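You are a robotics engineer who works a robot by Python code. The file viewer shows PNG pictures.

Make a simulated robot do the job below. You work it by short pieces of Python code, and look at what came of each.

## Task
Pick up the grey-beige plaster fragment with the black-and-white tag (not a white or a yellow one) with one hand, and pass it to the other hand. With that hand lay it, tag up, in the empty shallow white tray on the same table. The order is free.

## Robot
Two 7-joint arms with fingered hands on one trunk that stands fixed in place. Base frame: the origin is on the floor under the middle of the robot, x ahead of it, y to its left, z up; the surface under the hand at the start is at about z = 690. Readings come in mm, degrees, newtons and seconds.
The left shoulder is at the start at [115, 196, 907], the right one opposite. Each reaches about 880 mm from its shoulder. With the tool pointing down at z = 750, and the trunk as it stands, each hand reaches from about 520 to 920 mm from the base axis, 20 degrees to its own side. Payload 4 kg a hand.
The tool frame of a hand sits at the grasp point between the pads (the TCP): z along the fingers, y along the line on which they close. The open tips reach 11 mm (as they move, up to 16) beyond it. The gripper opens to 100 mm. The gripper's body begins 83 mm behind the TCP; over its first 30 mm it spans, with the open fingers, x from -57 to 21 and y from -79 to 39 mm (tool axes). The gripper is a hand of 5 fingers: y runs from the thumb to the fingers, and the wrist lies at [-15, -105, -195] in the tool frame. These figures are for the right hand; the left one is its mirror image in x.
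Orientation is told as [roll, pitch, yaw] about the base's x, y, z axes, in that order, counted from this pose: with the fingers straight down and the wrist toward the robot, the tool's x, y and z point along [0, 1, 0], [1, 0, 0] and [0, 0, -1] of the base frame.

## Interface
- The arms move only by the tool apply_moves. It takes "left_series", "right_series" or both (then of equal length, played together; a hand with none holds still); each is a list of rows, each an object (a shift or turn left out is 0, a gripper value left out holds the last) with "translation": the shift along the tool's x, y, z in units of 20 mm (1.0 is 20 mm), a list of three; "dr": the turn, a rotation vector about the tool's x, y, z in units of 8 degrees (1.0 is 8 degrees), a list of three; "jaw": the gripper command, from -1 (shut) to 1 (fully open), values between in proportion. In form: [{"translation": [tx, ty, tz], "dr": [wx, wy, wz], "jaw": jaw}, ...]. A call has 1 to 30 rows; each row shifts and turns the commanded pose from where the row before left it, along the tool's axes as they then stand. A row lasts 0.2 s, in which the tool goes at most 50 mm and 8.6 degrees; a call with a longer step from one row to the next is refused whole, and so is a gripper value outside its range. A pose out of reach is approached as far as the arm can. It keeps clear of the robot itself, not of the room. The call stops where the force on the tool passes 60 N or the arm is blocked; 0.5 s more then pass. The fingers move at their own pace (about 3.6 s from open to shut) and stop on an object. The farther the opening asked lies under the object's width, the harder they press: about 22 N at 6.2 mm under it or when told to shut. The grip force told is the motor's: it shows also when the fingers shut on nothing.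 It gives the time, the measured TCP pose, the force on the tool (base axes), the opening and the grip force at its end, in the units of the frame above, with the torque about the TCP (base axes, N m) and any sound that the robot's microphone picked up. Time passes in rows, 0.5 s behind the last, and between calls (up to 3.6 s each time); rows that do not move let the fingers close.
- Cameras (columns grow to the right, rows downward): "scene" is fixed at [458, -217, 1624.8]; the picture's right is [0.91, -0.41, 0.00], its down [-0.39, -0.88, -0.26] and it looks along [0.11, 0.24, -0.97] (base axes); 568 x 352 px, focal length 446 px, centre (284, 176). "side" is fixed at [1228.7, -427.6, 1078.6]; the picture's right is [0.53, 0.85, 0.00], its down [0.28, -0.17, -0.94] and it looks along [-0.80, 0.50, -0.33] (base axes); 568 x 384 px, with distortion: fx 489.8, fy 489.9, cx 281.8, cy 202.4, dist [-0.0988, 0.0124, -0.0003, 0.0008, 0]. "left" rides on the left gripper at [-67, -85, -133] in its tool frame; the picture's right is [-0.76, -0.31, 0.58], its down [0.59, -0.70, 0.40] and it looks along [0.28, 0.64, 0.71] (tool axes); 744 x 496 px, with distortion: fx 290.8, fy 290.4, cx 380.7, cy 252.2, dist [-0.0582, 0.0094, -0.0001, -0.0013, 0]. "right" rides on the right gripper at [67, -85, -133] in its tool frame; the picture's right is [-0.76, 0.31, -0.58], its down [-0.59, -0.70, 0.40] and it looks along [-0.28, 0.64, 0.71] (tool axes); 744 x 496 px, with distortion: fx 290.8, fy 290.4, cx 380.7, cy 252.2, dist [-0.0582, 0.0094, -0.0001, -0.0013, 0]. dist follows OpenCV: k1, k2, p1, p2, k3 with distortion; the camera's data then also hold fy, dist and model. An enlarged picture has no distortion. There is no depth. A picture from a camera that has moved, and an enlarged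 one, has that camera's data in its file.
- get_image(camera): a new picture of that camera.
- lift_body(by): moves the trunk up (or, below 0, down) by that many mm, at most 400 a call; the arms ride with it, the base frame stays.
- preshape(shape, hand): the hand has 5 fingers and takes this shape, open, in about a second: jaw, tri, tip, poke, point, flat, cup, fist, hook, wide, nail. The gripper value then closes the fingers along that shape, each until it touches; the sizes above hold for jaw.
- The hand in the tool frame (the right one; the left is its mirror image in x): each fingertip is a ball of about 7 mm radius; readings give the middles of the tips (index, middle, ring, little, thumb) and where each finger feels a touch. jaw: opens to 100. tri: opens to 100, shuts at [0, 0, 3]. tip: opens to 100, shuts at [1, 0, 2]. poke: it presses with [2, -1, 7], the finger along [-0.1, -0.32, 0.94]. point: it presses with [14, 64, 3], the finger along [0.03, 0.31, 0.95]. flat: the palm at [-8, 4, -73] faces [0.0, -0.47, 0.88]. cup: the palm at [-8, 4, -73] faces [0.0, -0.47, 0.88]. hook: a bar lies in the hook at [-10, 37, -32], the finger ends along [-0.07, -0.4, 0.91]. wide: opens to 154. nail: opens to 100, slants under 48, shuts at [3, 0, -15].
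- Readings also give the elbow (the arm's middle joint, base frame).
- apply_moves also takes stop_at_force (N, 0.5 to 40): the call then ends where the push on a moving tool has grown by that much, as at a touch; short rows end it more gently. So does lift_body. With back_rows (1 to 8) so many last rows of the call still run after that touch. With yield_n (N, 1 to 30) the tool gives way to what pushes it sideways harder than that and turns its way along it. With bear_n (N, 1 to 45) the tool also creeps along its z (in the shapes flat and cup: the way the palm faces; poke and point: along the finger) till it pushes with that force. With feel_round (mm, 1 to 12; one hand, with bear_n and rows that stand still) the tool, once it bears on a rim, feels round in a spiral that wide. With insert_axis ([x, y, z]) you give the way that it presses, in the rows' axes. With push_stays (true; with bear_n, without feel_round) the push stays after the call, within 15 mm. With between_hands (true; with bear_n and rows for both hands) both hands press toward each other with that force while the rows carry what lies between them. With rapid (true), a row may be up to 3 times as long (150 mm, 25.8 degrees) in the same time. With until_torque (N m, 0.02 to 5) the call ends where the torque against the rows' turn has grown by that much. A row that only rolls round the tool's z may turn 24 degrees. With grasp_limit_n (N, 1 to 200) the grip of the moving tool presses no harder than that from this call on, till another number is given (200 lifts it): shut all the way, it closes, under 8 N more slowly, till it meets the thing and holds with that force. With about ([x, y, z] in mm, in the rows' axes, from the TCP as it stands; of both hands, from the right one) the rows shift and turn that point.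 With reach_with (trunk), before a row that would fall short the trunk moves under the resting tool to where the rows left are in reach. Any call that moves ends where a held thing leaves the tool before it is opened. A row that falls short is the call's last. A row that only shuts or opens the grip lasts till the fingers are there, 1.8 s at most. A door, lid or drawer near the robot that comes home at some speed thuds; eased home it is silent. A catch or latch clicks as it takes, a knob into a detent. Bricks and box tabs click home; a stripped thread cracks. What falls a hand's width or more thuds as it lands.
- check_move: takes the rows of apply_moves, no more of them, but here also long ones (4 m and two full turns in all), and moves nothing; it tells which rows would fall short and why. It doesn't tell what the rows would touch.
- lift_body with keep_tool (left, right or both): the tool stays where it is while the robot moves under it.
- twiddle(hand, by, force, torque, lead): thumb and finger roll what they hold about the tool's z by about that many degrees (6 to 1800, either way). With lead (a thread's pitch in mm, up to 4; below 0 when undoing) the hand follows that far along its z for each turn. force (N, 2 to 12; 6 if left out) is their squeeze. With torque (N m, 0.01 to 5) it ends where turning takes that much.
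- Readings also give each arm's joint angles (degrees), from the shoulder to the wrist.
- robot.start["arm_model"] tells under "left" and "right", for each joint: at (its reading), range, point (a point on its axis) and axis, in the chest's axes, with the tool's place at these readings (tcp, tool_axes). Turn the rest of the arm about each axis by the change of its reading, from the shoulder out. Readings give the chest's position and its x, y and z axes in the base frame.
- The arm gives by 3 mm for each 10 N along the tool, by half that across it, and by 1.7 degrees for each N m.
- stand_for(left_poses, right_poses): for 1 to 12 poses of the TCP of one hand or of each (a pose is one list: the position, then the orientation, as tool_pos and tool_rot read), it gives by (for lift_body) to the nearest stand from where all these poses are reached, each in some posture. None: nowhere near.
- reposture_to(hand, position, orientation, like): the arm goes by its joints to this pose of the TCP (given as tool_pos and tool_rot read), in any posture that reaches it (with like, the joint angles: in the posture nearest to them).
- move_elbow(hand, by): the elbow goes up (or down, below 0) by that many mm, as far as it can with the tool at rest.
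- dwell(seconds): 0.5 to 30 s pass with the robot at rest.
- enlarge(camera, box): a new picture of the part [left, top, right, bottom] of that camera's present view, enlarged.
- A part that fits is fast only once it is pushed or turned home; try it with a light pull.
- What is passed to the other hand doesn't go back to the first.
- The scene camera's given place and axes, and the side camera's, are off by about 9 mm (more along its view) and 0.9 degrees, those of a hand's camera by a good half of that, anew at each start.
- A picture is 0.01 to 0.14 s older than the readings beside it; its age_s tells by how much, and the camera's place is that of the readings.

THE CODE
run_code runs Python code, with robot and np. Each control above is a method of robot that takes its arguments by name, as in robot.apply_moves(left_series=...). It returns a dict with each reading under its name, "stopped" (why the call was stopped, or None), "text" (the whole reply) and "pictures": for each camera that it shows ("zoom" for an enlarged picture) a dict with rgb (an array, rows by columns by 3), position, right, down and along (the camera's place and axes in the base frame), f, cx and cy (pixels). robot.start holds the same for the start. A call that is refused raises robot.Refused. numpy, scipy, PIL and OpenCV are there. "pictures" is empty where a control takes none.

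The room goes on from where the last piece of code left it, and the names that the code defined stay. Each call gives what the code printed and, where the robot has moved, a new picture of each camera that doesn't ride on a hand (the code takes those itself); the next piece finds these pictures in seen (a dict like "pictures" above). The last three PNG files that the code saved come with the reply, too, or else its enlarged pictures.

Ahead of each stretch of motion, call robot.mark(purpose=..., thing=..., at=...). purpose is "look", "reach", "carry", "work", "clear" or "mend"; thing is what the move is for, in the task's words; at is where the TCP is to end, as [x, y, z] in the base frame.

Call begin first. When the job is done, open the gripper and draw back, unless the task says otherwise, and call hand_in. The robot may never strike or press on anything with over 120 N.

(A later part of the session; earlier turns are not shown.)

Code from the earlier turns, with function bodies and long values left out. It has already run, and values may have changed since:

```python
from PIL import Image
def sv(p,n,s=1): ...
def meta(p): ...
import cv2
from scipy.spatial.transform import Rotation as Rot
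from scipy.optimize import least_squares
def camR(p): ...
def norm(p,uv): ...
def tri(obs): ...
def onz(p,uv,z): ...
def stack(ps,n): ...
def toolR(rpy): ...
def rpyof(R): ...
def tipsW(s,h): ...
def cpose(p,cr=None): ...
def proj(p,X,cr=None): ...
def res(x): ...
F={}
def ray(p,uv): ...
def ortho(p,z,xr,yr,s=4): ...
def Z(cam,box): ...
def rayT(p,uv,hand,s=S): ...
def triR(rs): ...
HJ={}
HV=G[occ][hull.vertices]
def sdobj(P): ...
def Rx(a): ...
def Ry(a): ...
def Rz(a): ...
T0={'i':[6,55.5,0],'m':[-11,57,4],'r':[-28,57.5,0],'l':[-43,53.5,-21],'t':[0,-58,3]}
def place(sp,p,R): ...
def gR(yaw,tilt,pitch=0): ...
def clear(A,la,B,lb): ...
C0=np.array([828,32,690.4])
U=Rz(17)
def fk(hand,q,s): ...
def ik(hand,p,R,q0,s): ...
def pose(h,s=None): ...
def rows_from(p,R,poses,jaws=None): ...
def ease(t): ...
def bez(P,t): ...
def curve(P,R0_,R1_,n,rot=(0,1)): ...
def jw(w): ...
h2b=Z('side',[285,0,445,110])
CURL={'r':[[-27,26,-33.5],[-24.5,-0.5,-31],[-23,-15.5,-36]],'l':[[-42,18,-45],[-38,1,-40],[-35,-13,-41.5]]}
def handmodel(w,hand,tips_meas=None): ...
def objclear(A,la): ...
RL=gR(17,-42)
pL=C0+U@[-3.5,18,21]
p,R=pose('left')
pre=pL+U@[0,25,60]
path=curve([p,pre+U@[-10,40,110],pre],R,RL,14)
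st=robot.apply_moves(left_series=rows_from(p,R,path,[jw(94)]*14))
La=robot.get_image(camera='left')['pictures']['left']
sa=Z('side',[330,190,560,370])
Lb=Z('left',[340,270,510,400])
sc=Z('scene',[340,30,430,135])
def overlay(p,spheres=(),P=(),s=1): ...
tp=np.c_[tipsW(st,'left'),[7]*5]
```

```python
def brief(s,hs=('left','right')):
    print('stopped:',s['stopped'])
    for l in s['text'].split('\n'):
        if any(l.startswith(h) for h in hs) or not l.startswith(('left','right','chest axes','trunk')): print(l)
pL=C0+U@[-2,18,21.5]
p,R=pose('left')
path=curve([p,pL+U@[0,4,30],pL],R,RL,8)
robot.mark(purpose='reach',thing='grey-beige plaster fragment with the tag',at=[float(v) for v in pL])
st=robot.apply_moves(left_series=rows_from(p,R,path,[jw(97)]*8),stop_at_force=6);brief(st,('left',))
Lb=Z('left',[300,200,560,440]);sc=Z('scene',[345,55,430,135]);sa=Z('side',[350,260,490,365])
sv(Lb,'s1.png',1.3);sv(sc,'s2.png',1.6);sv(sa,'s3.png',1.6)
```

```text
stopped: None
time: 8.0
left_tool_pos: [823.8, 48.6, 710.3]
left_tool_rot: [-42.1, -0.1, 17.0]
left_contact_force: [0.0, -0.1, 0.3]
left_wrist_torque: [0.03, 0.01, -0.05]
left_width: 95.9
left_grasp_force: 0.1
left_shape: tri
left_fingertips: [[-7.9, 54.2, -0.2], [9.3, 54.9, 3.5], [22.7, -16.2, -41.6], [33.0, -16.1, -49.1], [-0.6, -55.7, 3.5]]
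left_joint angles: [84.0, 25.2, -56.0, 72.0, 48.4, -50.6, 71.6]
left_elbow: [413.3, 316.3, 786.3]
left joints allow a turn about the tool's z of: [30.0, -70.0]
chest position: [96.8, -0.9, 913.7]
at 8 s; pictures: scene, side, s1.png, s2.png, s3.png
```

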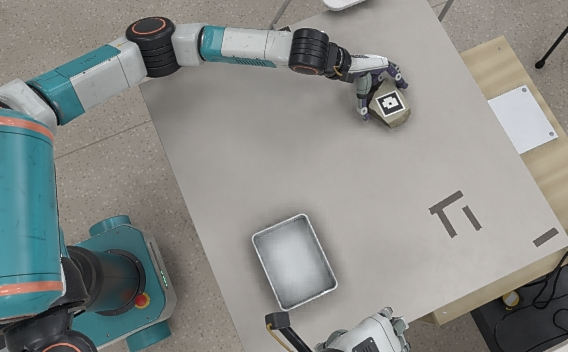

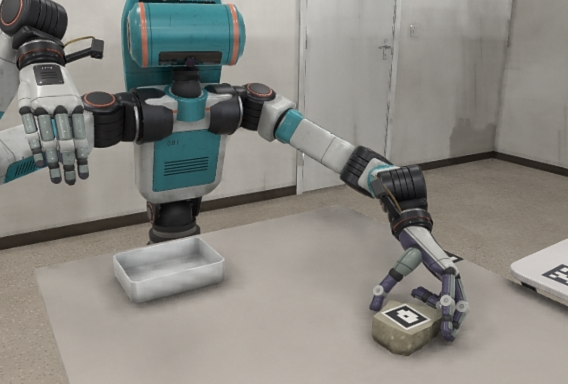

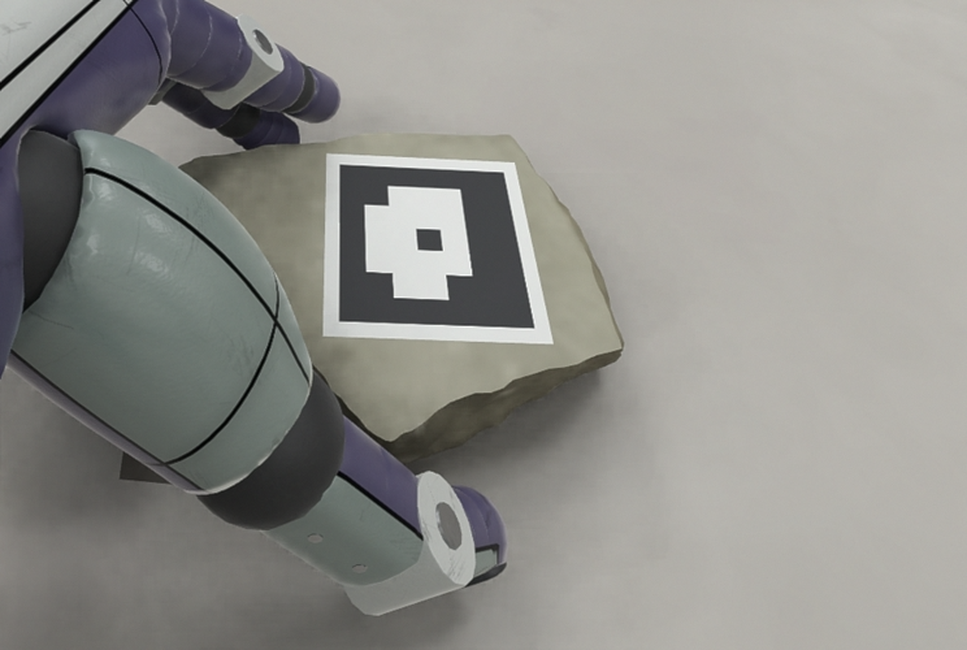

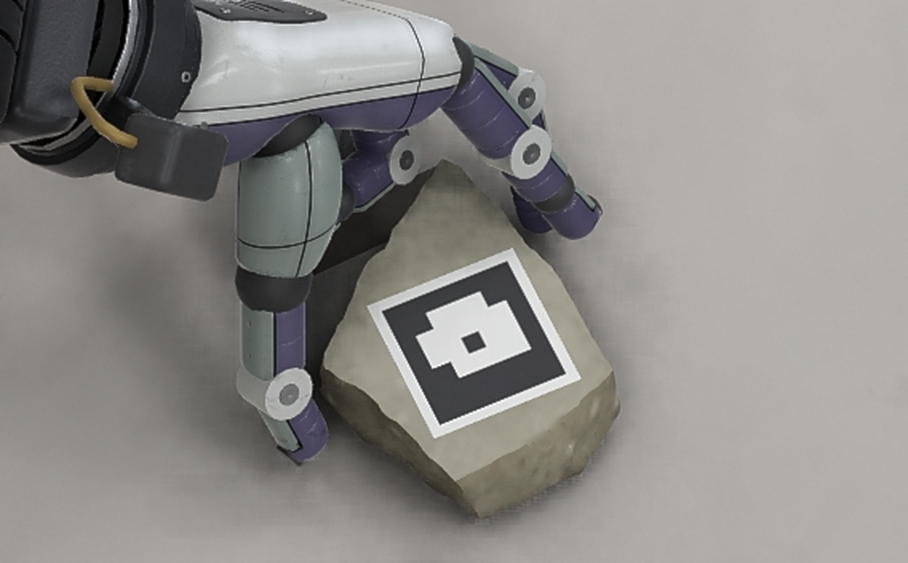

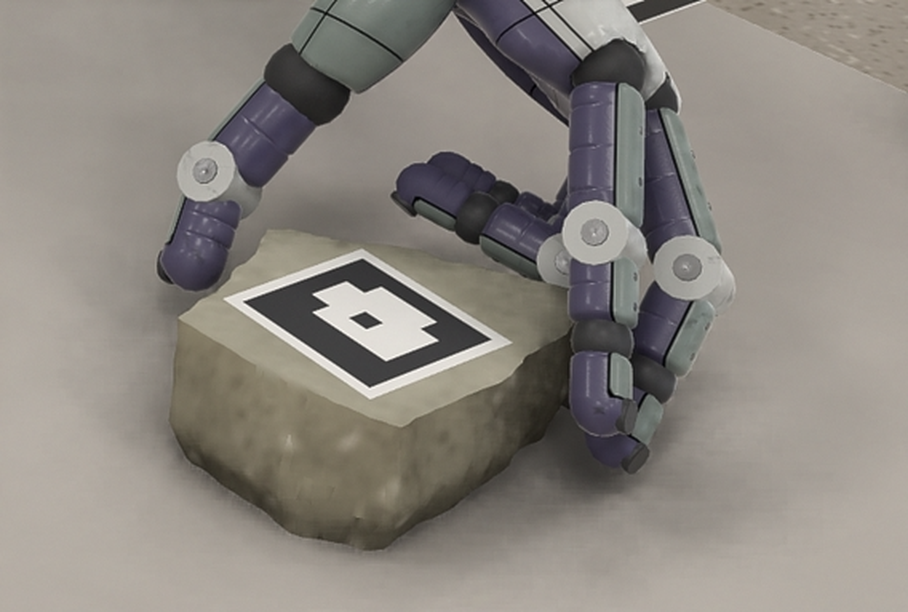

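```python
for k,(u1,u2,u3) in {'i':((317,98),(577,215),(600,405)),'m':((280,132),(535,212),(612,440)),'t':((470,525),(305,437),(195,262))}.items():
    X,r_=tri([(Lb,np.array(u1)/1.3),(sc,np.array(u2)/1.6),(sa,np.array(u3)/1.6)]);print(k,X,r_,sdobj(X)-7)
print(tipsW(st,'left'),sdobj(tipsW(st,'left'))-7)
for k,(u1,u2,u3) in {'A':((323,336),(367,306),(363,249)),'B':((327,153),(513,248),(513,343)),'C':((514,163),(581,378),(369,399)),'D':((553,344),(437,438),(223,300))}.items():
    X,r_=tri([(Lb,np.array(u1)/1.3),(sc,np.array(u2)/1.6),(sa,np.array(u3)/1.6)]);print(k,X,r_,F[k],onz(Lb,np.array(u1)/1.3,720.4))
```

```text
i [877.4  56.6 716.6] [0.1, 0.5, 0.7] [7.5]
m [874.4  66.7 702.9] [2.2, 2.0, 1.3] [6.]
t [770.8  27.7 708.8] [0.6, 0.8, 0.6] [4.4]
[[877.3  59.  715.8]
 [875.   69.  701.6]
 [795.2  86.6 725.9]
 [791.6  98.8 724.6]
 [771.4  29.6 708. ]] [ 7.5  7.7 17.7 29.5  3.8]
A [802.8  55.1 720.4] [0.2, 0.2, 0.1] [802.7  55.  720.2] [803.1  55.2 720.4]
B [852.8  54.  720.6] [0.5, 0.2, 0.4] [852.5  54.1 720.4] [853.6  54.2 720.4]
C [851.8   7.2 720.8] [0.4, 0.3, 0.5] [851.9   7.2 720.5] [852.7   7.  720.4]
D [802.4   7.8 720.5] [0.1, 0.2, 0.2] [802.2   8.  720.4] [802.4   7.8 720.4]
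at 8 s; pictures: none, as the robot has not moved
```

```python
p,R=pose('left')
robot.mark(purpose='reach',thing='grey-beige plaster fragment with the tag',at=[float(v) for v in p+R@[0,-2.3,0]])
st=robot.apply_moves(left_series=[{'translation':[0,-2.3/20,0],'jaw':-1}]+[{'jaw':-1}]*5);brief(st,('left',))
Lb=Z('left',[300,200,560,440]);sc=Z('scene',[345,55,430,135]);sa=Z('side',[350,260,490,365])
overlay(Lb,(),F.values(),1.3).save('s1.png');overlay(sc,(),F.values(),1.6).save('s2.png');overlay(sa,(),F.values(),1.6).save('s3.png')
print(tipsW(st,'left'))
```

```text
stopped: None
time: 10.4
left_tool_pos: [821.7, 46.3, 710.6]
left_tool_rot: [-42.1, -0.2, 17.0]
left_contact_force: [-0.6, 1.0, 1.1]
left_mean force: [-0.13, 0.09, 0.04]
left_wrist_torque: [0.03, -0.06, 0.04]
left_width: 67.6
left_grasp_force: 22.3
left_shape: tri
left_fingertips: [[-8.6, 38.7, 3.7], [8.5, 43.2, 4.3], [22.8, -19.0, -47.8], [31.1, -17.5, -56.5], [0.0, -42.9, 3.0]]
left_touch: [[-8.4, 34.8, 2.9], [9.6, 39.1, 3.7], -, -, [-0.5, -39.0, 3.2]]
left_joint angles: [83.8, 25.1, -56.0, 72.6, 47.8, -50.7, 72.2]
left_elbow: [416.3, 318.6, 784.9]
left joints allow a turn about the tool's z of: [30.0, -70.0]
chest position: [96.8, -0.8, 913.7]
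[[861.3  49.1 713.8]
 [862.   62.2 701.9]
 [789.1  87.5 730.7]
 [787.1  99.5 731.6]
 [781.3  31.8 708.2]]
at 10 s; pictures: scene, side, s1.png, s2.png, s3.png
```

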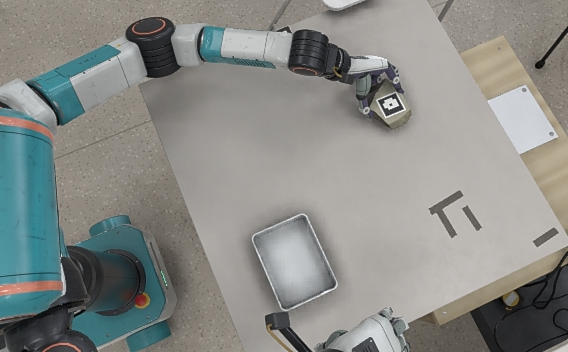

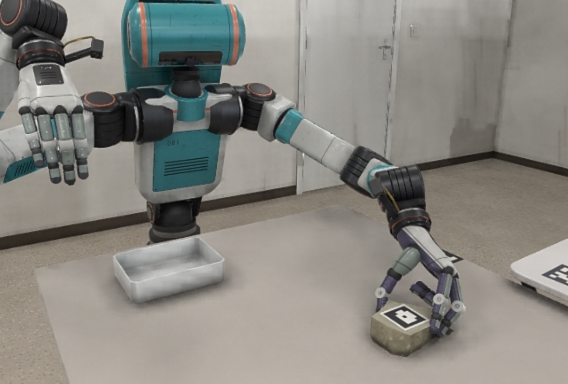

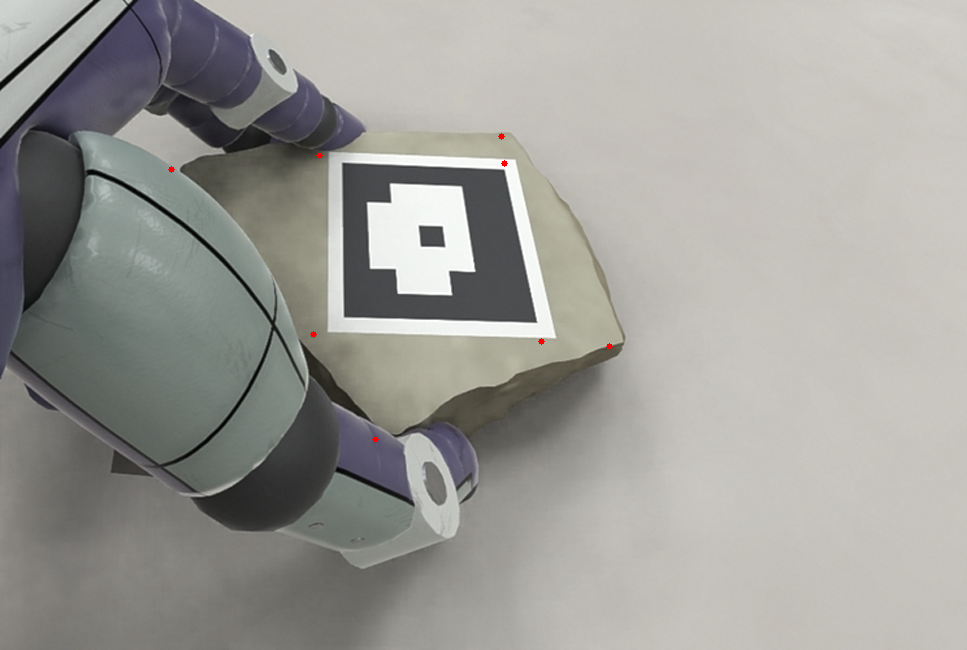

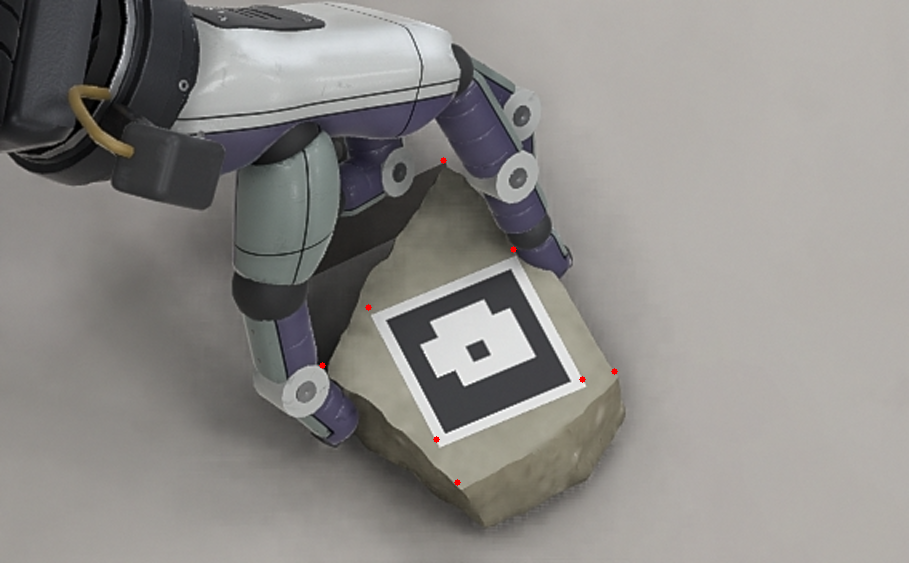

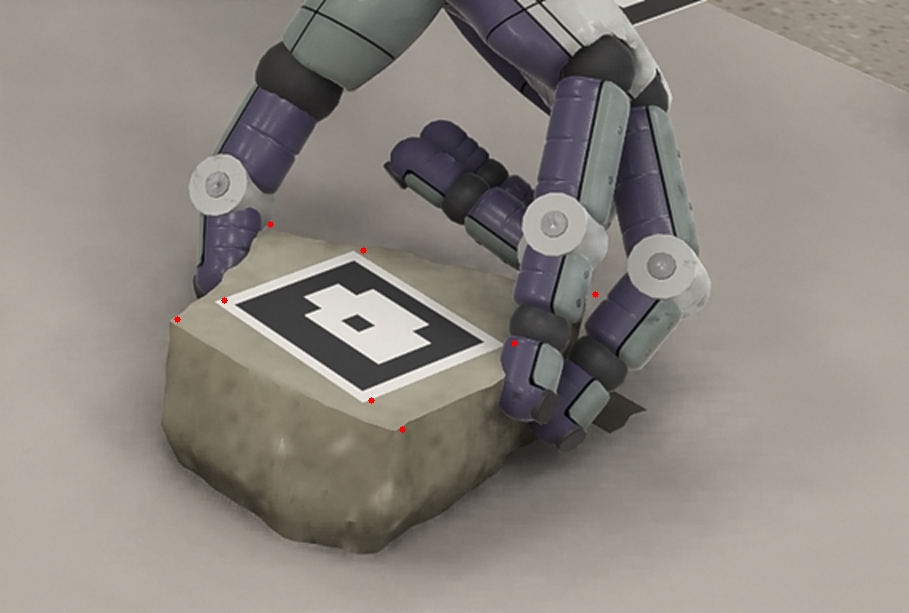

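```python
st_g=st;Lg=Lb
p,R=pose('left')
robot.mark(purpose='carry',thing='grey-beige plaster fragment with the tag',at=[float(v) for v in p+[0,0,80]])
st=robot.lift_body(by=80);brief(st)
Lb=Z('left',[300,200,560,440]);sv(Lb,'s1.png',1.3)
sa=Z('side',[350,190,510,310]);sv(sa,'s2.png',1.6)
```

```text
stopped: None
time: 11.9
left_tool_pos: [821.6, 47.3, 789.1]
left_tool_rot: [-41.9, 0.1, 17.3]
left_contact_force: [-0.1, 0.5, -1.6]
left_wrist_torque: [0.01, 0.01, -0.01]
left_width: 67.2
left_grasp_force: 21.9
left_shape: tri
left_fingertips: [[-8.6, 38.7, 3.7], [8.5, 43.2, 4.3], [22.5, -19.9, -54.3], [31.3, -16.7, -63.4], [0.0, -42.9, 3.0]]
left_touch: [[-8.0, 34.4, 3.5], [9.7, 38.9, 4.1], -, -, [0.5, -37.8, 3.1]]
left_joint angles: [70.9, 10.8, -29.1, 62.4, 35.4, -58.3, 52.9]
left_elbow: [389.3, 246.1, 832.2]
right_tool_pos: [534.8, -326.6, 992.7]
right_tool_rot: [0.0, 0.3, 0.0]
right_contact_force: [0.8, -0.4, 0.3]
right_wrist_torque: [-0.02, 0.02, -0.02]
right_width: 99.9
right_grasp_force: 0.0
right_shape: jaw
right_fingertips: [[6.1, 55.2, 0.1], [-11.0, 57.1, 3.3], [-27.7, 56.7, 0.4], [-43.1, 52.7, -20.4], [-0.9, -58.2, 3.0]]
right_joint angles: [80.9, 56.8, -21.4, 111.9, 67.6, -112.2, 32.5]
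right_elbow: [280.4, -475.9, 943.5]
chest position: [69.7, -0.4, 993.9]
at 12 s; pictures: scene, side, s1.png, s2.png
```

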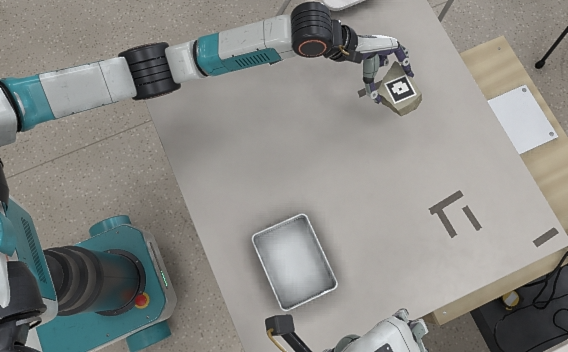

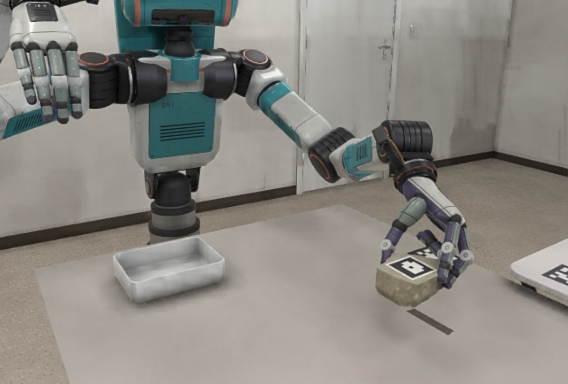

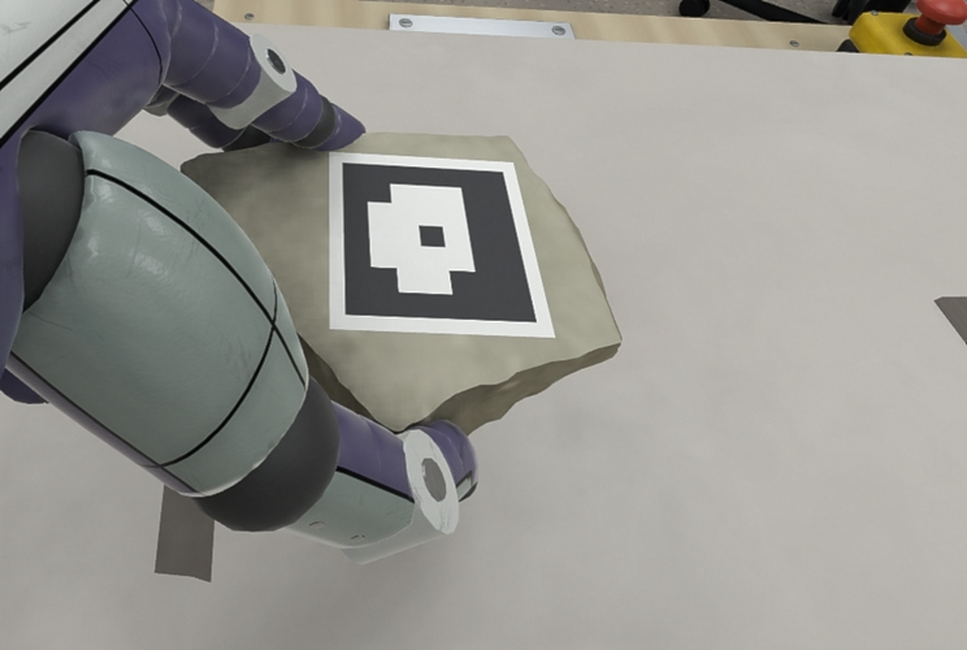

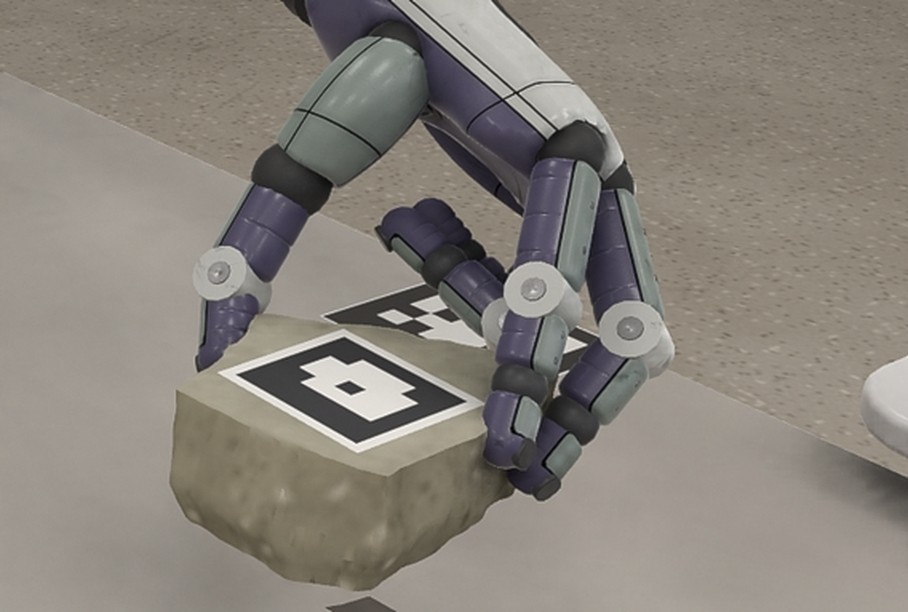

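```python
TAG=np.array([F[k] for k in 'ABCD'])
def fitobj(obs,t0,R0_=np.eye(3)):
    # world = Ro@(X-C0)+to
    def r(x):
        Ro=Rot.from_rotvec(x[3:]).as_matrix()@R0_;out=[]
        for p,k,uv in obs:
            X=Ro@(F[k]-C0)+x[:3];o,_=cpose(p);out+=list((proj(p,X)-uv)/p['f']*np.linalg.norm(X-o))
        return out
    so=least_squares(r,np.r_[t0,0,0,0]);return so.x[:3],Rot.from_rotvec(so.x[3:]).as_matrix()@R0_,so.fun
obs=[(Lb,k,np.array(uv)/1.3) for k,uv in zip('ABCD',[(330,329),(329,152),(513,162),(555,337)])]+[(sa,k,np.array(uv)/1.6) for k,uv in zip('ACD',[(340,329),(357,452),(218,373)])]
to,Ro,fr=fitobj(obs,C0+[0,0,80]);print(to,Rot.from_matrix(Ro).as_euler('xyz',degrees=True),fr)
p,R=pose('left')
# left hand in the object's (as it lay) frame
pLo=Ro.T@(p-to)+C0;RLo=Ro.T@R;print('L in obj',U.T@(pLo-C0),rpyof(RLo))
CURL={'r':[[-27,18,-35],[-24.5,-9,-42],[-22.5,-20,-54]],'l':[[-41,12,-47],[-35,-7,-52],[-31,-17,-63]]}
ML=handmodel(67,'left',st['left_fingertips']);A=place(ML[0],pLo,RLo)
print('Ltips',[U.T@(RLo@ML[2][k]+pLo-C0) for k in 'imt'],objclear(A,ML[1]))
for yaw,t2,pit,v,hh in [(17,18,0,-18,21),(15,18,0,-17,21),(15,20,0,-17,21),(13,20,0,-16,21),(15,18,2,-16,21),(15,18,0,-15,21)]:
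    RRo=gR(yaw,t2,pit);pRo=C0+U@[-3,v,hh]
    for w in (92,66):
        MR=handmodel(w,'right');B=place(MR[0],pRo,RRo)
        print(yaw,t2,pit,v,w,clear(A,ML[1],B,MR[1]),objclear(B,MR[1]))
    print('   ',[RRo@MR[2][k]+pRo for k in 'imt'],'rl',round((B[:,2]-B[:,3])[np.isin(MR[1],['r','l'])].min()-690.4,1))
```

```text
[829.2  31.4 766.8] [2.3 0.2 1.6] [ 1.1  0.6  0.9  0.5  0.1  0.7  0.2  0.4  1.4 -0.4  1.2 -0.7  0.4  0.1]
L in obj [-2.  18.4 21.6] [-44.2   0.5  15.7]
Ltips [array([36.6,  8.8, 24.6]), array([41.2, 20.5, 12.2]), array([-44.9,  17.3,  19.8])] {'i': -9.4, 'm': -6.9, 'r': 5.6, 'l': 24.7, 't': -6.8}
17 18 0 -18 92 {'ii': 7.8, 'mi': 18.6, 'tt': 20.7, 'im': 23.4, 'mm': 31.8} {'i': 3.2, 'm': 5.8, 'r': 14.2, 'l': 30.8, 't': 7.1}
17 18 0 -18 66 {'ii': 4.4, 'mi': 17.2, 'tt': 18.3, 'im': 21.0, 'mm': 30.5} {'i': -9.3, 'm': -7.0, 'r': 14.2, 'l': 30.8, 't': -5.0}
    [array([864.3,  33. , 710.6]), array([870.7,  19.6, 702.2]), array([790.8,   3.5, 706.3])] rl 36.4
15 18 0 -17 92 {'ii': 8.6, 'tt': 17.9, 'mi': 19.3, 'im': 24.1, 'cc': 29.6} {'i': 3.6, 'm': 5.7, 'r': 13.7, 'l': 29.4, 't': 6.6}
15 18 0 -17 66 {'ii': 4.7, 'tt': 15.8, 'mi': 17.5, 'im': 21.3, 'cc': 29.6} {'i': -9.0, 'm': -7.1, 'r': 13.7, 'l': 29.4, 't': -5.6}
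    [array([864.6,  32.8, 710.6]), array([870.6,  19.1, 702.2]), array([790.1,   5.9, 706.3])] rl 36.4
15 20 0 -17 92 {'ii': 8.6, 'tt': 17.8, 'mi': 19.5, 'im': 23.9, 'mm': 32.4} {'i': 3.7, 'm': 5.6, 'r': 13.7, 'l': 29.7, 't': 6.6}
15 20 0 -17 66 {'ii': 4.6, 'tt': 15.7, 'mi': 17.5, 'im': 21.1, 'mm': 30.6} {'i': -8.9, 'm': -7.1, 'r': 13.7, 'l': 29.7, 't': -5.6}
    [array([864.6,  32.8, 710.9]), array([870.5,  19.4, 701.9]), array([790.1,   6. , 706.4])] rl 35.2
13 20 0 -16 92 {'ii': 9.4, 'tt': 15.1, 'mi': 20.2, 'im': 24.6, 'cc': 31.0} {'i': 4.0, 'm': 5.5, 'r': 13.2, 'l': 28.3, 't': 6.0}
13 20 0 -16 66 {'ii': 4.9, 'tt': 13.3, 'mi': 17.8, 'im': 21.5, 'cc': 31.0} {'i': -8.6, 'm': -7.3, 'r': 13.2, 'l': 28.3, 't': -6.1}
    [array([864.9,  32.5, 710.9]), array([870.3,  19. , 701.9]), array([789.5,   8.4, 706.4])] rl 35.2
15 18 2 -16 92 {'ii': 8.0, 'tt': 16.9, 'mi': 17.9, 'im': 23.7, 'cc': 29.1} {'i': 2.7, 'm': 5.2, 'r': 12.6, 'l': 28.9, 't': 6.6}
15 18 2 -16 66 {'ii': 4.1, 'tt': 14.7, 'mi': 16.2, 'im': 20.9, 'cc': 29.1} {'i': -9.8, 'm': -7.0, 'r': 12.6, 'l': 28.9, 't': -5.7}
    [array([864.3,  33.7, 709.2]), array([869.9,  20. , 700.8]), array([789.7,   6.8, 707.7])] rl 35.8
15 18 0 -15 92 {'ii': 6.9, 'tt': 16.1, 'mi': 17.5, 'im': 22.3, 'cc': 27.6} {'i': 3.1, 'm': 5.3, 'r': 12.0, 'l': 27.7, 't': 6.3}
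15 18 0 -15 66 {'ii': 2.8, 'tt': 13.9, 'mi': 15.6, 'im': 19.5, 'cc': 27.6} {'i': -9.4, 'm': -7.5, 'r': 12.0, 'l': 27.7, 't': -5.9}
    [array([864.1,  34.7, 710.6]), array([870. ,  21. , 702.2]), array([789.6,   7.8, 706.3])] rl 36.4
at 12 s; pictures: none, as the robot has not moved
```

```python
RRo=gR(14,18,0);pRo=C0+U@[-3,-17.5,22.5]
TC=np.array([499.8,-188.8]);THX,THY=56.5,76.5;ZR=730.;ZF=693.
def trayclear(Sx):
    # spheres in the world; distance to the wall (rounded rectangle) up to the rim
    q=np.abs(Sx[:,:2]-TC)-[THX-10,THY-10];sd=np.linalg.norm(np.maximum(q,0),axis=1)+np.minimum(q.max(1),0)-10
    dh=np.where(sd<0,-sd,np.maximum(sd-3.5,0));dz=np.maximum(Sx[:,2]-ZR,0)
    d_=np.hypot(dh,dz);d_=np.where((dz==0)&(sd>0),-sd,d_)
    return d_-Sx[:,3]
def allsp(pRo,RRo,ws=(66,82)):
    return np.vstack([place(handmodel(w,'right')[0],pRo,RRo) for w in ws]+[np.c_[HV,np.zeros(len(HV))]])
from scipy.optimize import minimize
def bestplace(Sx,yw):
    Q=Sx.copy();Q[:,:3]=(Sx[:,:3]-C0)@Rz(yw).T
    fn=lambda x_:-trayclear(Q+[x_[0],x_[1],ZF,0]).min()
    so=minimize(fn,TC,method='Nelder-Mead',options={'initial_simplex':[TC,TC+[4,0],TC+[0,4]]});return so.x,-so.fun
Sx=allsp(pRo,RRo)
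for yw in range(-30,91,10): print(yw,*bestplace(Sx,yw))
toH=np.array([690,-40,815.]);RoH=np.eye(3)
pLH=RoH@(pLo-C0)+toH;RLH=RoH@RLo;pRH=RoH@(pRo-C0)+toH;RRH=RoH@RRo
preR=pRH+RRH@[-8,0,-60]
p,R=pose('left');pr,Rr=pose('right')
pathL=curve([p,pLH],R,RLH,12);pathR=curve([pr,preR+RRH@[-20,0,-80],preR],Rr,RRH,12)
r=robot.check_move(left_series=rows_from(p,R,pathL+[pathL[-1]]),right_series=rows_from(pr,Rr,pathR+[(pRH,RRH)]));print(r['text'])
MR=handmodel(100,'right')
for (a1,b1),(a2,b2) in list(zip(pathL,pathR))[5:]: print(clear(place(ML[0],a1,b1),ML[1],place(MR[0],a2,b2),MR[1]))
print(ik('left',pLH,RLH,np.array(st['left_joint angles']),st),ik('right',pRH,RRH,np.array(st['right_joint angles']),st))
print(ik('right',np.array([512,-190,716]),gR(65,18),np.array([70,30,-25,90,70,-90,0]),st))
```

```text
-30 [ 509.1 -191.4] 0.3530765851487674
-20 [ 504.8 -189.5] -2.1954241893107262
-10 [ 500.2 -189. ] -3.3559018848971043
0 [ 495.7 -186.5] -3.0851552417801376
10 [ 491.2 -180.5] -1.360746203170823
20 [ 489.9 -181.8] -0.7783160710549604
30 [ 489.6 -183.7] 0.4542503823408879
40 [ 489.5 -183.7] 3.256004562136468
50 [ 489.1 -185.5] 6.084311325309754
60 [ 490.1 -186. ] 4.806339182987195
70 [ 494.5 -188.1] 2.7227072630542466
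80 [ 498.8 -182.3] 1.9330983469424527
90 [ 502.5 -186.1] 2.1558906092118377
every row is in reach
left fingertips at the last pose, as now bent (base frame): [[722.0, -19.0, 841.0], [722.0, -6.0, 829.0], [648.0, 26.0, 861.0], [648.0, 38.0, 861.0], [641.0, -34.0, 836.0]]
right fingertips at the last pose, as now bent (base frame): [[742.0, -38.0, 842.0], [748.0, -52.0, 833.0], [752.0, -69.0, 832.0], [753.0, -90.0, 847.0], [634.0, -70.0, 837.0]]
{'ci': 170.3, 'cp': 178.7, 'ct': 180.4, 'ti': 185.3, 'cm': 188.1}
{'ct': 144.5, 'ti': 150.2, 'ci': 151.4, 'cc': 152.3, 'cp': 155.1}
{'cc': 121.0, 'ii': 121.8, 'ct': 123.1, 'ti': 127.6, 'im': 129.7}
{'ii': 93.2, 'cc': 98.4, 'im': 99.8, 'tt': 100.3, 'pi': 107.1}
{'ii': 74.2, 'tt': 78.6, 'im': 79.8, 'cc': 83.7, 'mi': 91.8}
{'ii': 63.1, 'tt': 66.1, 'im': 68.5, 'cc': 75.7, 'mi': 79.7}
{'ii': 59.4, 'tt': 61.9, 'im': 64.9, 'cc': 73.1, 'mi': 75.6}
(array([ 59.1,  12.3, -30.5, 101.1,  26.6, -78.7,  72. ]), np.float64(0.007159048942183062), array([350.5, 253.7, 773.3])) (array([ 74.4,  22.8, -37.4,  86.7,  52.5, -83.4,  31.7]), np.float64(0.005544137481434076), array([ 384.2, -312.6,  855.7]))
(array([ 45.2,  40.6, -19.3,  99.9,  86.2, -93.7, -26.1]), np.float64(0.0049083706941688374), array([ 255.3, -412.5,  779.1]))
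at 12 s; pictures: scene, side
```

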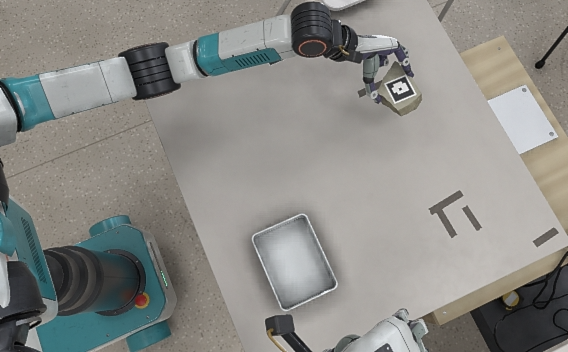

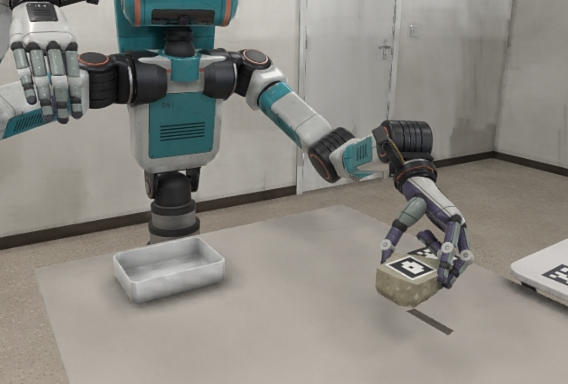

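```python
toH=np.array([700,-40,845.])
pLH=RoH@(pLo-C0)+toH;pRH=RoH@(pRo-C0)+toH;preR=pRH+RRH@[-8,0,-55]
robot.mark(purpose='reach',thing='grey-beige plaster fragment in the left hand',at=[float(v) for v in pRH])
st=robot.preshape(shape='tri',hand='right')
p,R=pose('left');pr,Rr=pose('right')
pathL=curve([p,pLH],R,RLH,13);pathR=curve([pr,preR+RRH@[-20,0,-60],preR],Rr,RRH,13)
robot.mark(purpose='carry',thing='grey-beige plaster fragment, to the other hand',at=[float(v) for v in pLH])
st=robot.apply_moves(left_series=rows_from(p,R,pathL),right_series=rows_from(pr,Rr,pathR,[jw(94)]*13));brief(st)
print(pLH,rpyof(RLH),preR,rpyof(RRH))
def around(cam,X,hw,hh):
    p=robot.get_image(camera=cam)['pictures'][cam];p['cam']=cam;u,v=proj(p,X);H,W=p['rgb'].shape[:2]
    return Z(cam,[int(max(0,u-hw)),int(max(0,v-hh)),int(min(W,u+hw)),int(min(H,v+hh))])
Rb=around('right',toH+[0,0,45],150,100);sa=around('side',toH+[0,0,55],85,57);Lb=Z('left',[300,200,560,440])
sv(Rb,'s1.png',1.3);sv(sa,'s2.png',1.6);sv(Lb,'s3.png',1.3)
```

```text
stopped: None
time: 16.6
left_tool_pos: [693.8, -20.7, 866.2]
left_tool_rot: [-44.4, 0.3, 15.3]
left_contact_force: [-0.8, -0.1, -1.8]
left_wrist_torque: [0.01, 0.02, 0.03]
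left_width: 67.1
left_grasp_force: 22.8
left_shape: tri
left_fingertips: [[-8.6, 38.7, 3.7], [8.5, 43.2, 4.3], [22.5, -19.9, -54.3], [31.3, -16.7, -63.4], [-1.4, -42.8, 4.5]]
left_touch: [[-6.7, 35.0, 2.6], [9.9, 37.6, 3.7], -, -, [-1.7, -39.7, 1.9]]
left_joint angles: [63.6, 11.7, -29.7, 98.6, 28.9, -80.5, 71.4]
left_elbow: [367.8, 248.5, 793.3]
right_tool_pos: [707.4, -80.8, 919.4]
right_tool_rot: [17.7, 0.1, 14.0]
right_contact_force: [0.0, 0.0, 0.1]
right_wrist_torque: [-0.05, 0.03, -0.01]
right_width: 85.2
right_grasp_force: 0.0
right_shape: tri
right_fingertips: [[8.2, 52.6, 0.9], [-8.6, 53.4, 3.4], [-24.3, -17.0, -40.9], [-32.4, -15.5, -48.9], [0.0, -55.3, 3.7]]
right_joint angles: [88.2, 25.6, -42.6, 79.2, 62.4, -85.2, 31.0]
right_elbow: [401.5, -329.2, 927.7]
left joints allow a turn about the tool's z of: [150.0, -130.0]
right joints allow a turn about the tool's z of: [100.0, -80.0]
chest position: [68.6, 0.2, 992.4]
[692.7 -23.  866.6] [-44.2   0.5  15.7] [708.2 -81.5 917.3] [18.  0. 14.]
at 18 s; pictures: scene, side, s1.png, s2.png, s3.png
```

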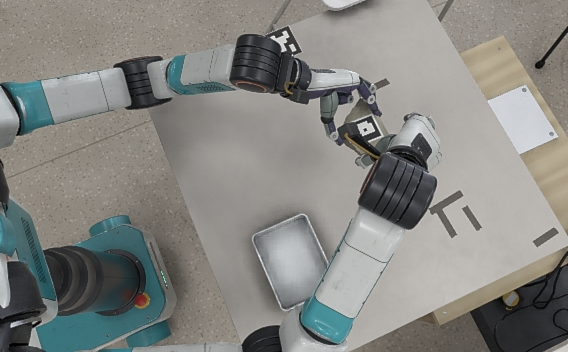

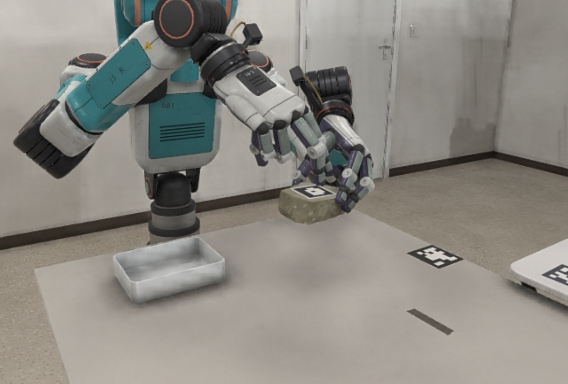

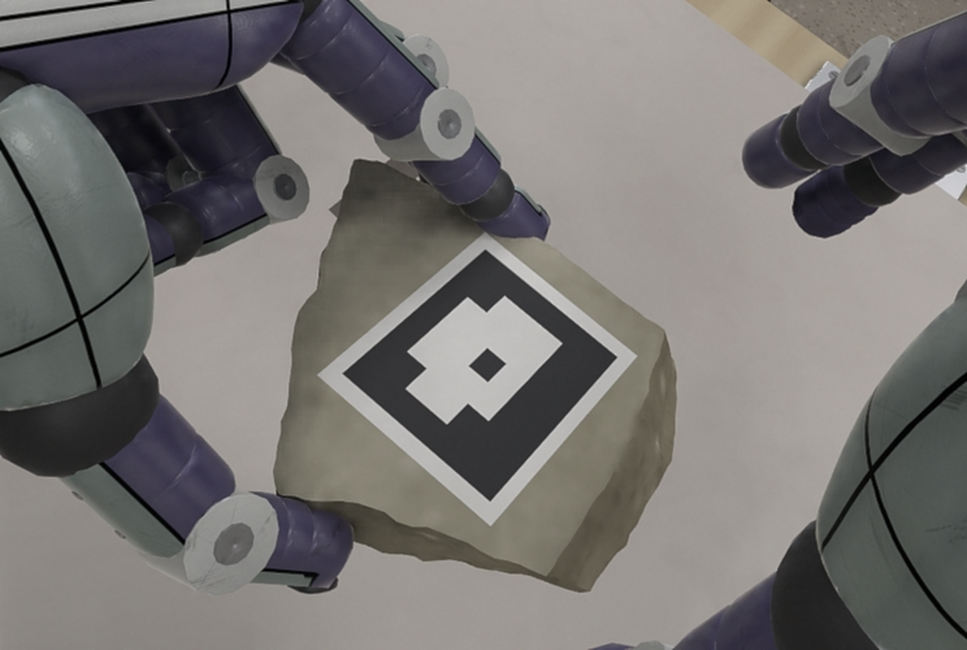

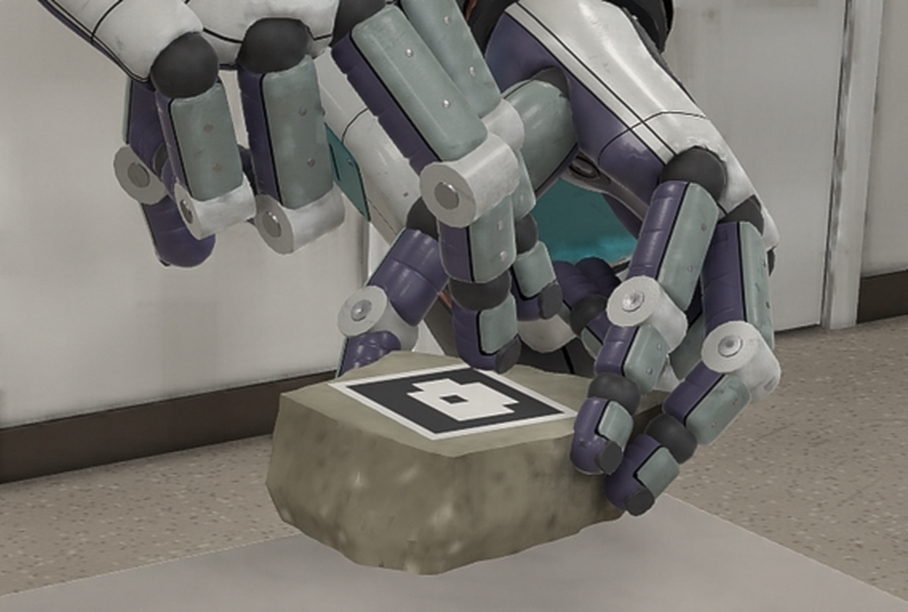

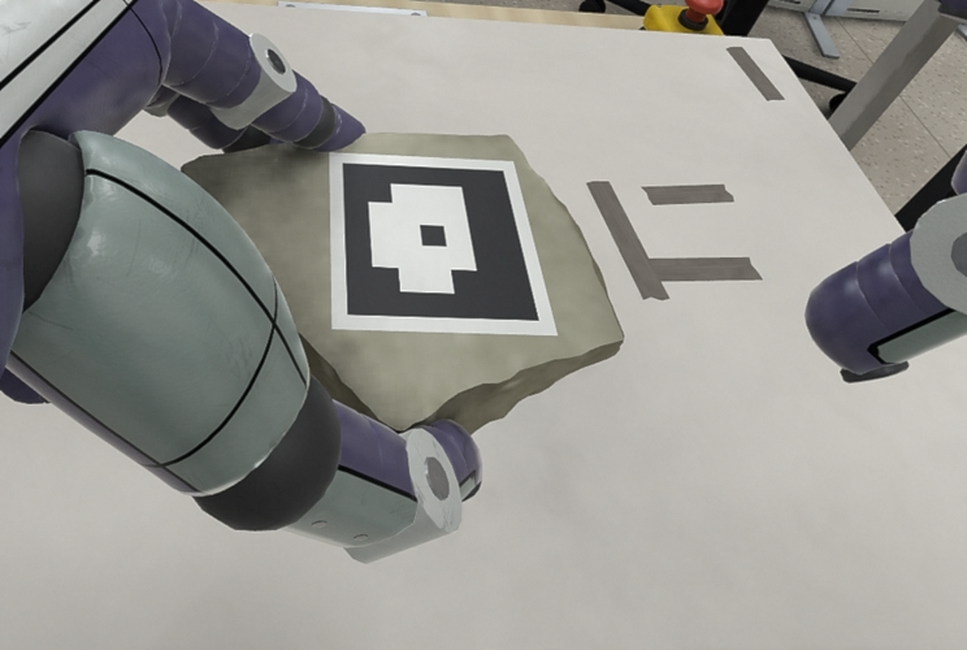

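```python
r=robot.get_image(camera='right');print(r['text'])
oR=[(Rb,k,np.array(uv)/1.3) for k,uv in zip('ABCD',[(317,375),(485,232),(638,356),(491,527)])]
oL=[(Lb,k,np.array(uv)/1.3) for k,uv in zip('ABCD',[(332,329),(329,152),(513,161),(557,335)])]
oS=[(sa,k,np.array(uv)/1.6) for k,uv in zip('DC',[(327,383),(429,440)])]
for o_ in (oR,oL,oR+oL+oS):
    to,Ro,fr=fitobj(o_,toH);print(to+Ro@[0,0,30],Rot.from_matrix(Ro).as_euler('xyz',degrees=True),fr)
p,R=pose('left');Rk=R@RLo.T;tk=p-Rk@(pLo-C0);print('kin',tk+Rk@[0,0,30],Rot.from_matrix(Rk).as_euler('xyz',degrees=True))
tp=np.c_[np.vstack([tipsW(st,'left'),tipsW(st,'right')]),[7]*10]
Pw=[Ro@(v-C0)+to for v in F.values()]
overlay(Rb,tp,Pw,1.3).save('s1.png');overlay(sa,tp,Pw,1.6).save('s2.png');overlay(Lb,tp,Pw,1.3).save('s3.png')
```

```text
taken
[697.9 -42.1 875.8] [-0.8  0.6 -0.6] [-0.1  0.1  0.1 -0.  -0.   0.   0.  -0.1]
[700.8 -38.4 876.6] [-0.7  0.9 -0.4] [-0.1  0.1  0.1 -0.1 -0.1  0.   0.  -0.1]
[699.9 -40.  875.2] [-2.3  0.9 -0.7] [-0.1 -2.5 -0.3 -1.9 -0.6 -2.7 -0.3 -3.4  1.2  1.9  1.6  2.   1.6  1.4  1.5  1.4 -1.2  0.9 -0.7  0.2]
kin [700.9 -37.7 874.7] [-0.2 -0.3 -0.4]
at 20 s; pictures: s1.png, s2.png, s3.png
```

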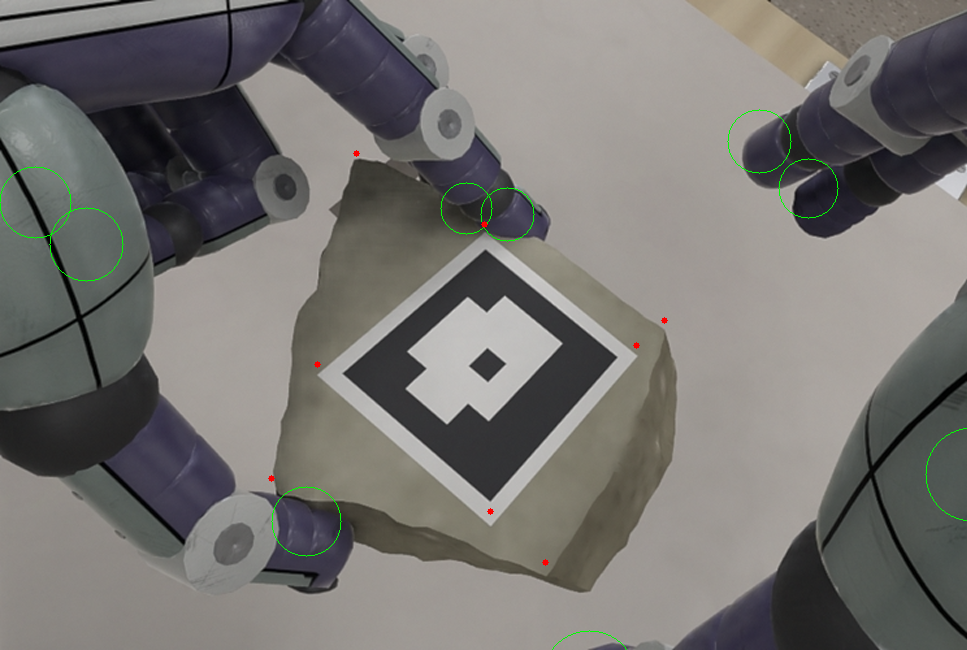

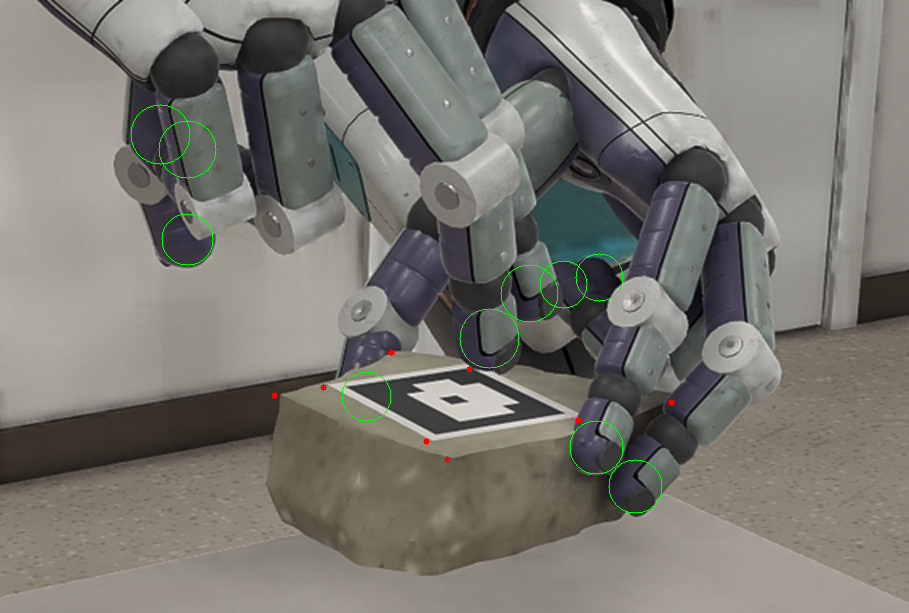

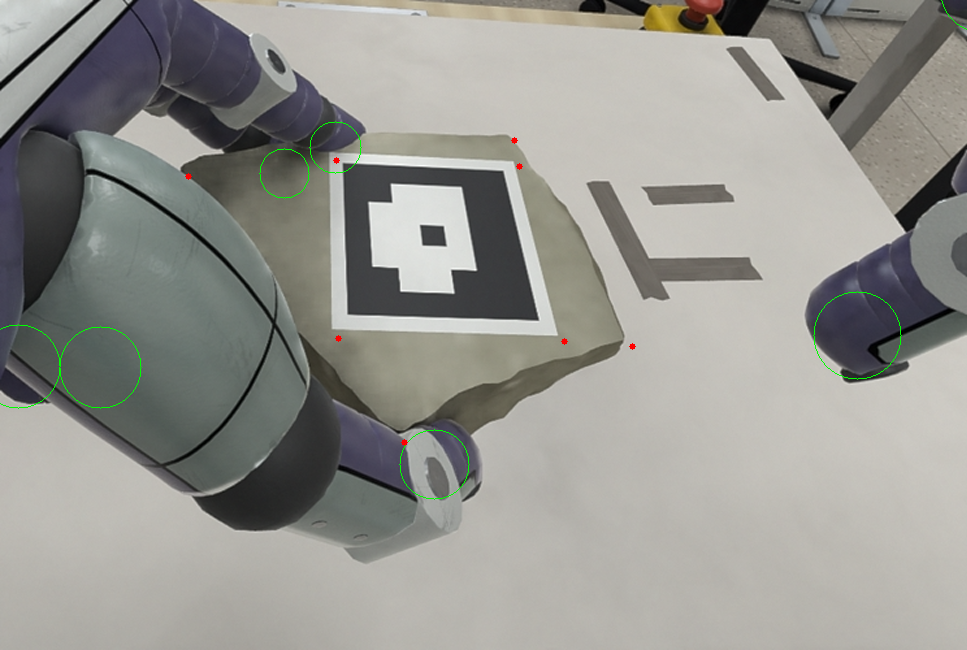

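```python
Ro=Rot.from_euler('xyz',[-.6,.5,-.5],degrees=True).as_matrix();to=np.array([699.7,-38.7,875.2])-Ro@[0,0,30]
pRH=Ro@(pRo-C0)+to;RRH=Ro@RRo
pr,Rr=pose('right');p,R=pose('left')
pathR=curve([pr,pRH+RRH@[-3,0,-25],pRH],Rr,RRH,8)
ML=handmodel(67,'left',st['left_fingertips'])
for w in(94,64):
    MR=handmodel(w,'right');print(clear(place(ML[0],p,R),ML[1],place(MR[0],pRH,RRH),MR[1]))
robot.mark(purpose='reach',thing='grey-beige plaster fragment in the left hand',at=[float(v) for v in pRH])
st=robot.apply_moves(right_series=rows_from(pr,Rr,pathR),stop_at_force=4);brief(st);print(pRH,rpyof(RRH))
Rb=around('right',toH+[0,0,25],170,113);sa=around('side',toH+[0,0,35],75,50);Lb=Z('left',[300,200,600,440])
sv(Rb,'s1.png',1.3);sv(sa,'s2.png',1.6);sv(Lb,'s3.png',1.3)
```

```text
{'ii': 10.2, 'tt': 17.1, 'mi': 21.8, 'im': 25.4, 'cc': 28.7}
{'ii': 6.4, 'tt': 13.9, 'mi': 20.0, 'im': 22.6, 'cc': 28.7}
stopped: None
time: 22.6
left_tool_pos: [693.8, -20.8, 866.4]
left_tool_rot: [-44.4, 0.3, 15.3]
left_contact_force: [0.1, 0.2, -2.0]
left_wrist_torque: [0.05, 0.01, -0.01]
left_width: 66.5
left_grasp_force: 21.7
left_shape: tri
left_fingertips: [[-8.8, 39.6, 4.2], [8.5, 43.2, 4.3], [22.5, -19.9, -54.3], [31.3, -16.7, -63.4], [0.5, -42.6, 3.6]]
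left_touch: [[-8.2, 35.2, 2.4], [9.1, 39.0, 4.1], -, -, [0.1, -38.6, 2.9]]
left_joint angles: [63.7, 11.6, -29.7, 98.5, 28.9, -80.5, 71.3]
left_elbow: [366.8, 252.7, 793.3]
right_tool_pos: [701.7, -58.5, 867.3]
right_tool_rot: [17.9, 0.0, 13.4]
right_contact_force: [0.1, 0.1, -0.6]
right_wrist_torque: [-0.01, 0.0, 0.0]
right_width: 85.2
right_grasp_force: 0.0
right_shape: tri
right_fingertips: [[8.2, 52.6, 0.9], [-8.6, 53.4, 3.4], [-24.3, -17.0, -40.9], [-32.4, -15.5, -48.9], [0.0, -55.3, 3.7]]
right_joint angles: [82.3, 25.2, -44.2, 83.4, 58.4, -81.4, 34.4]
right_elbow: [396.5, -324.5, 895.8]
right joints allow a turn about the tool's z of: [110.0, -80.0]
chest position: [68.6, 0.3, 992.4]
[701.7 -56.4 867.9] [17.5  0.6 13.5]
at 24 s; pictures: scene, side, s1.png, s2.png, s3.png
```

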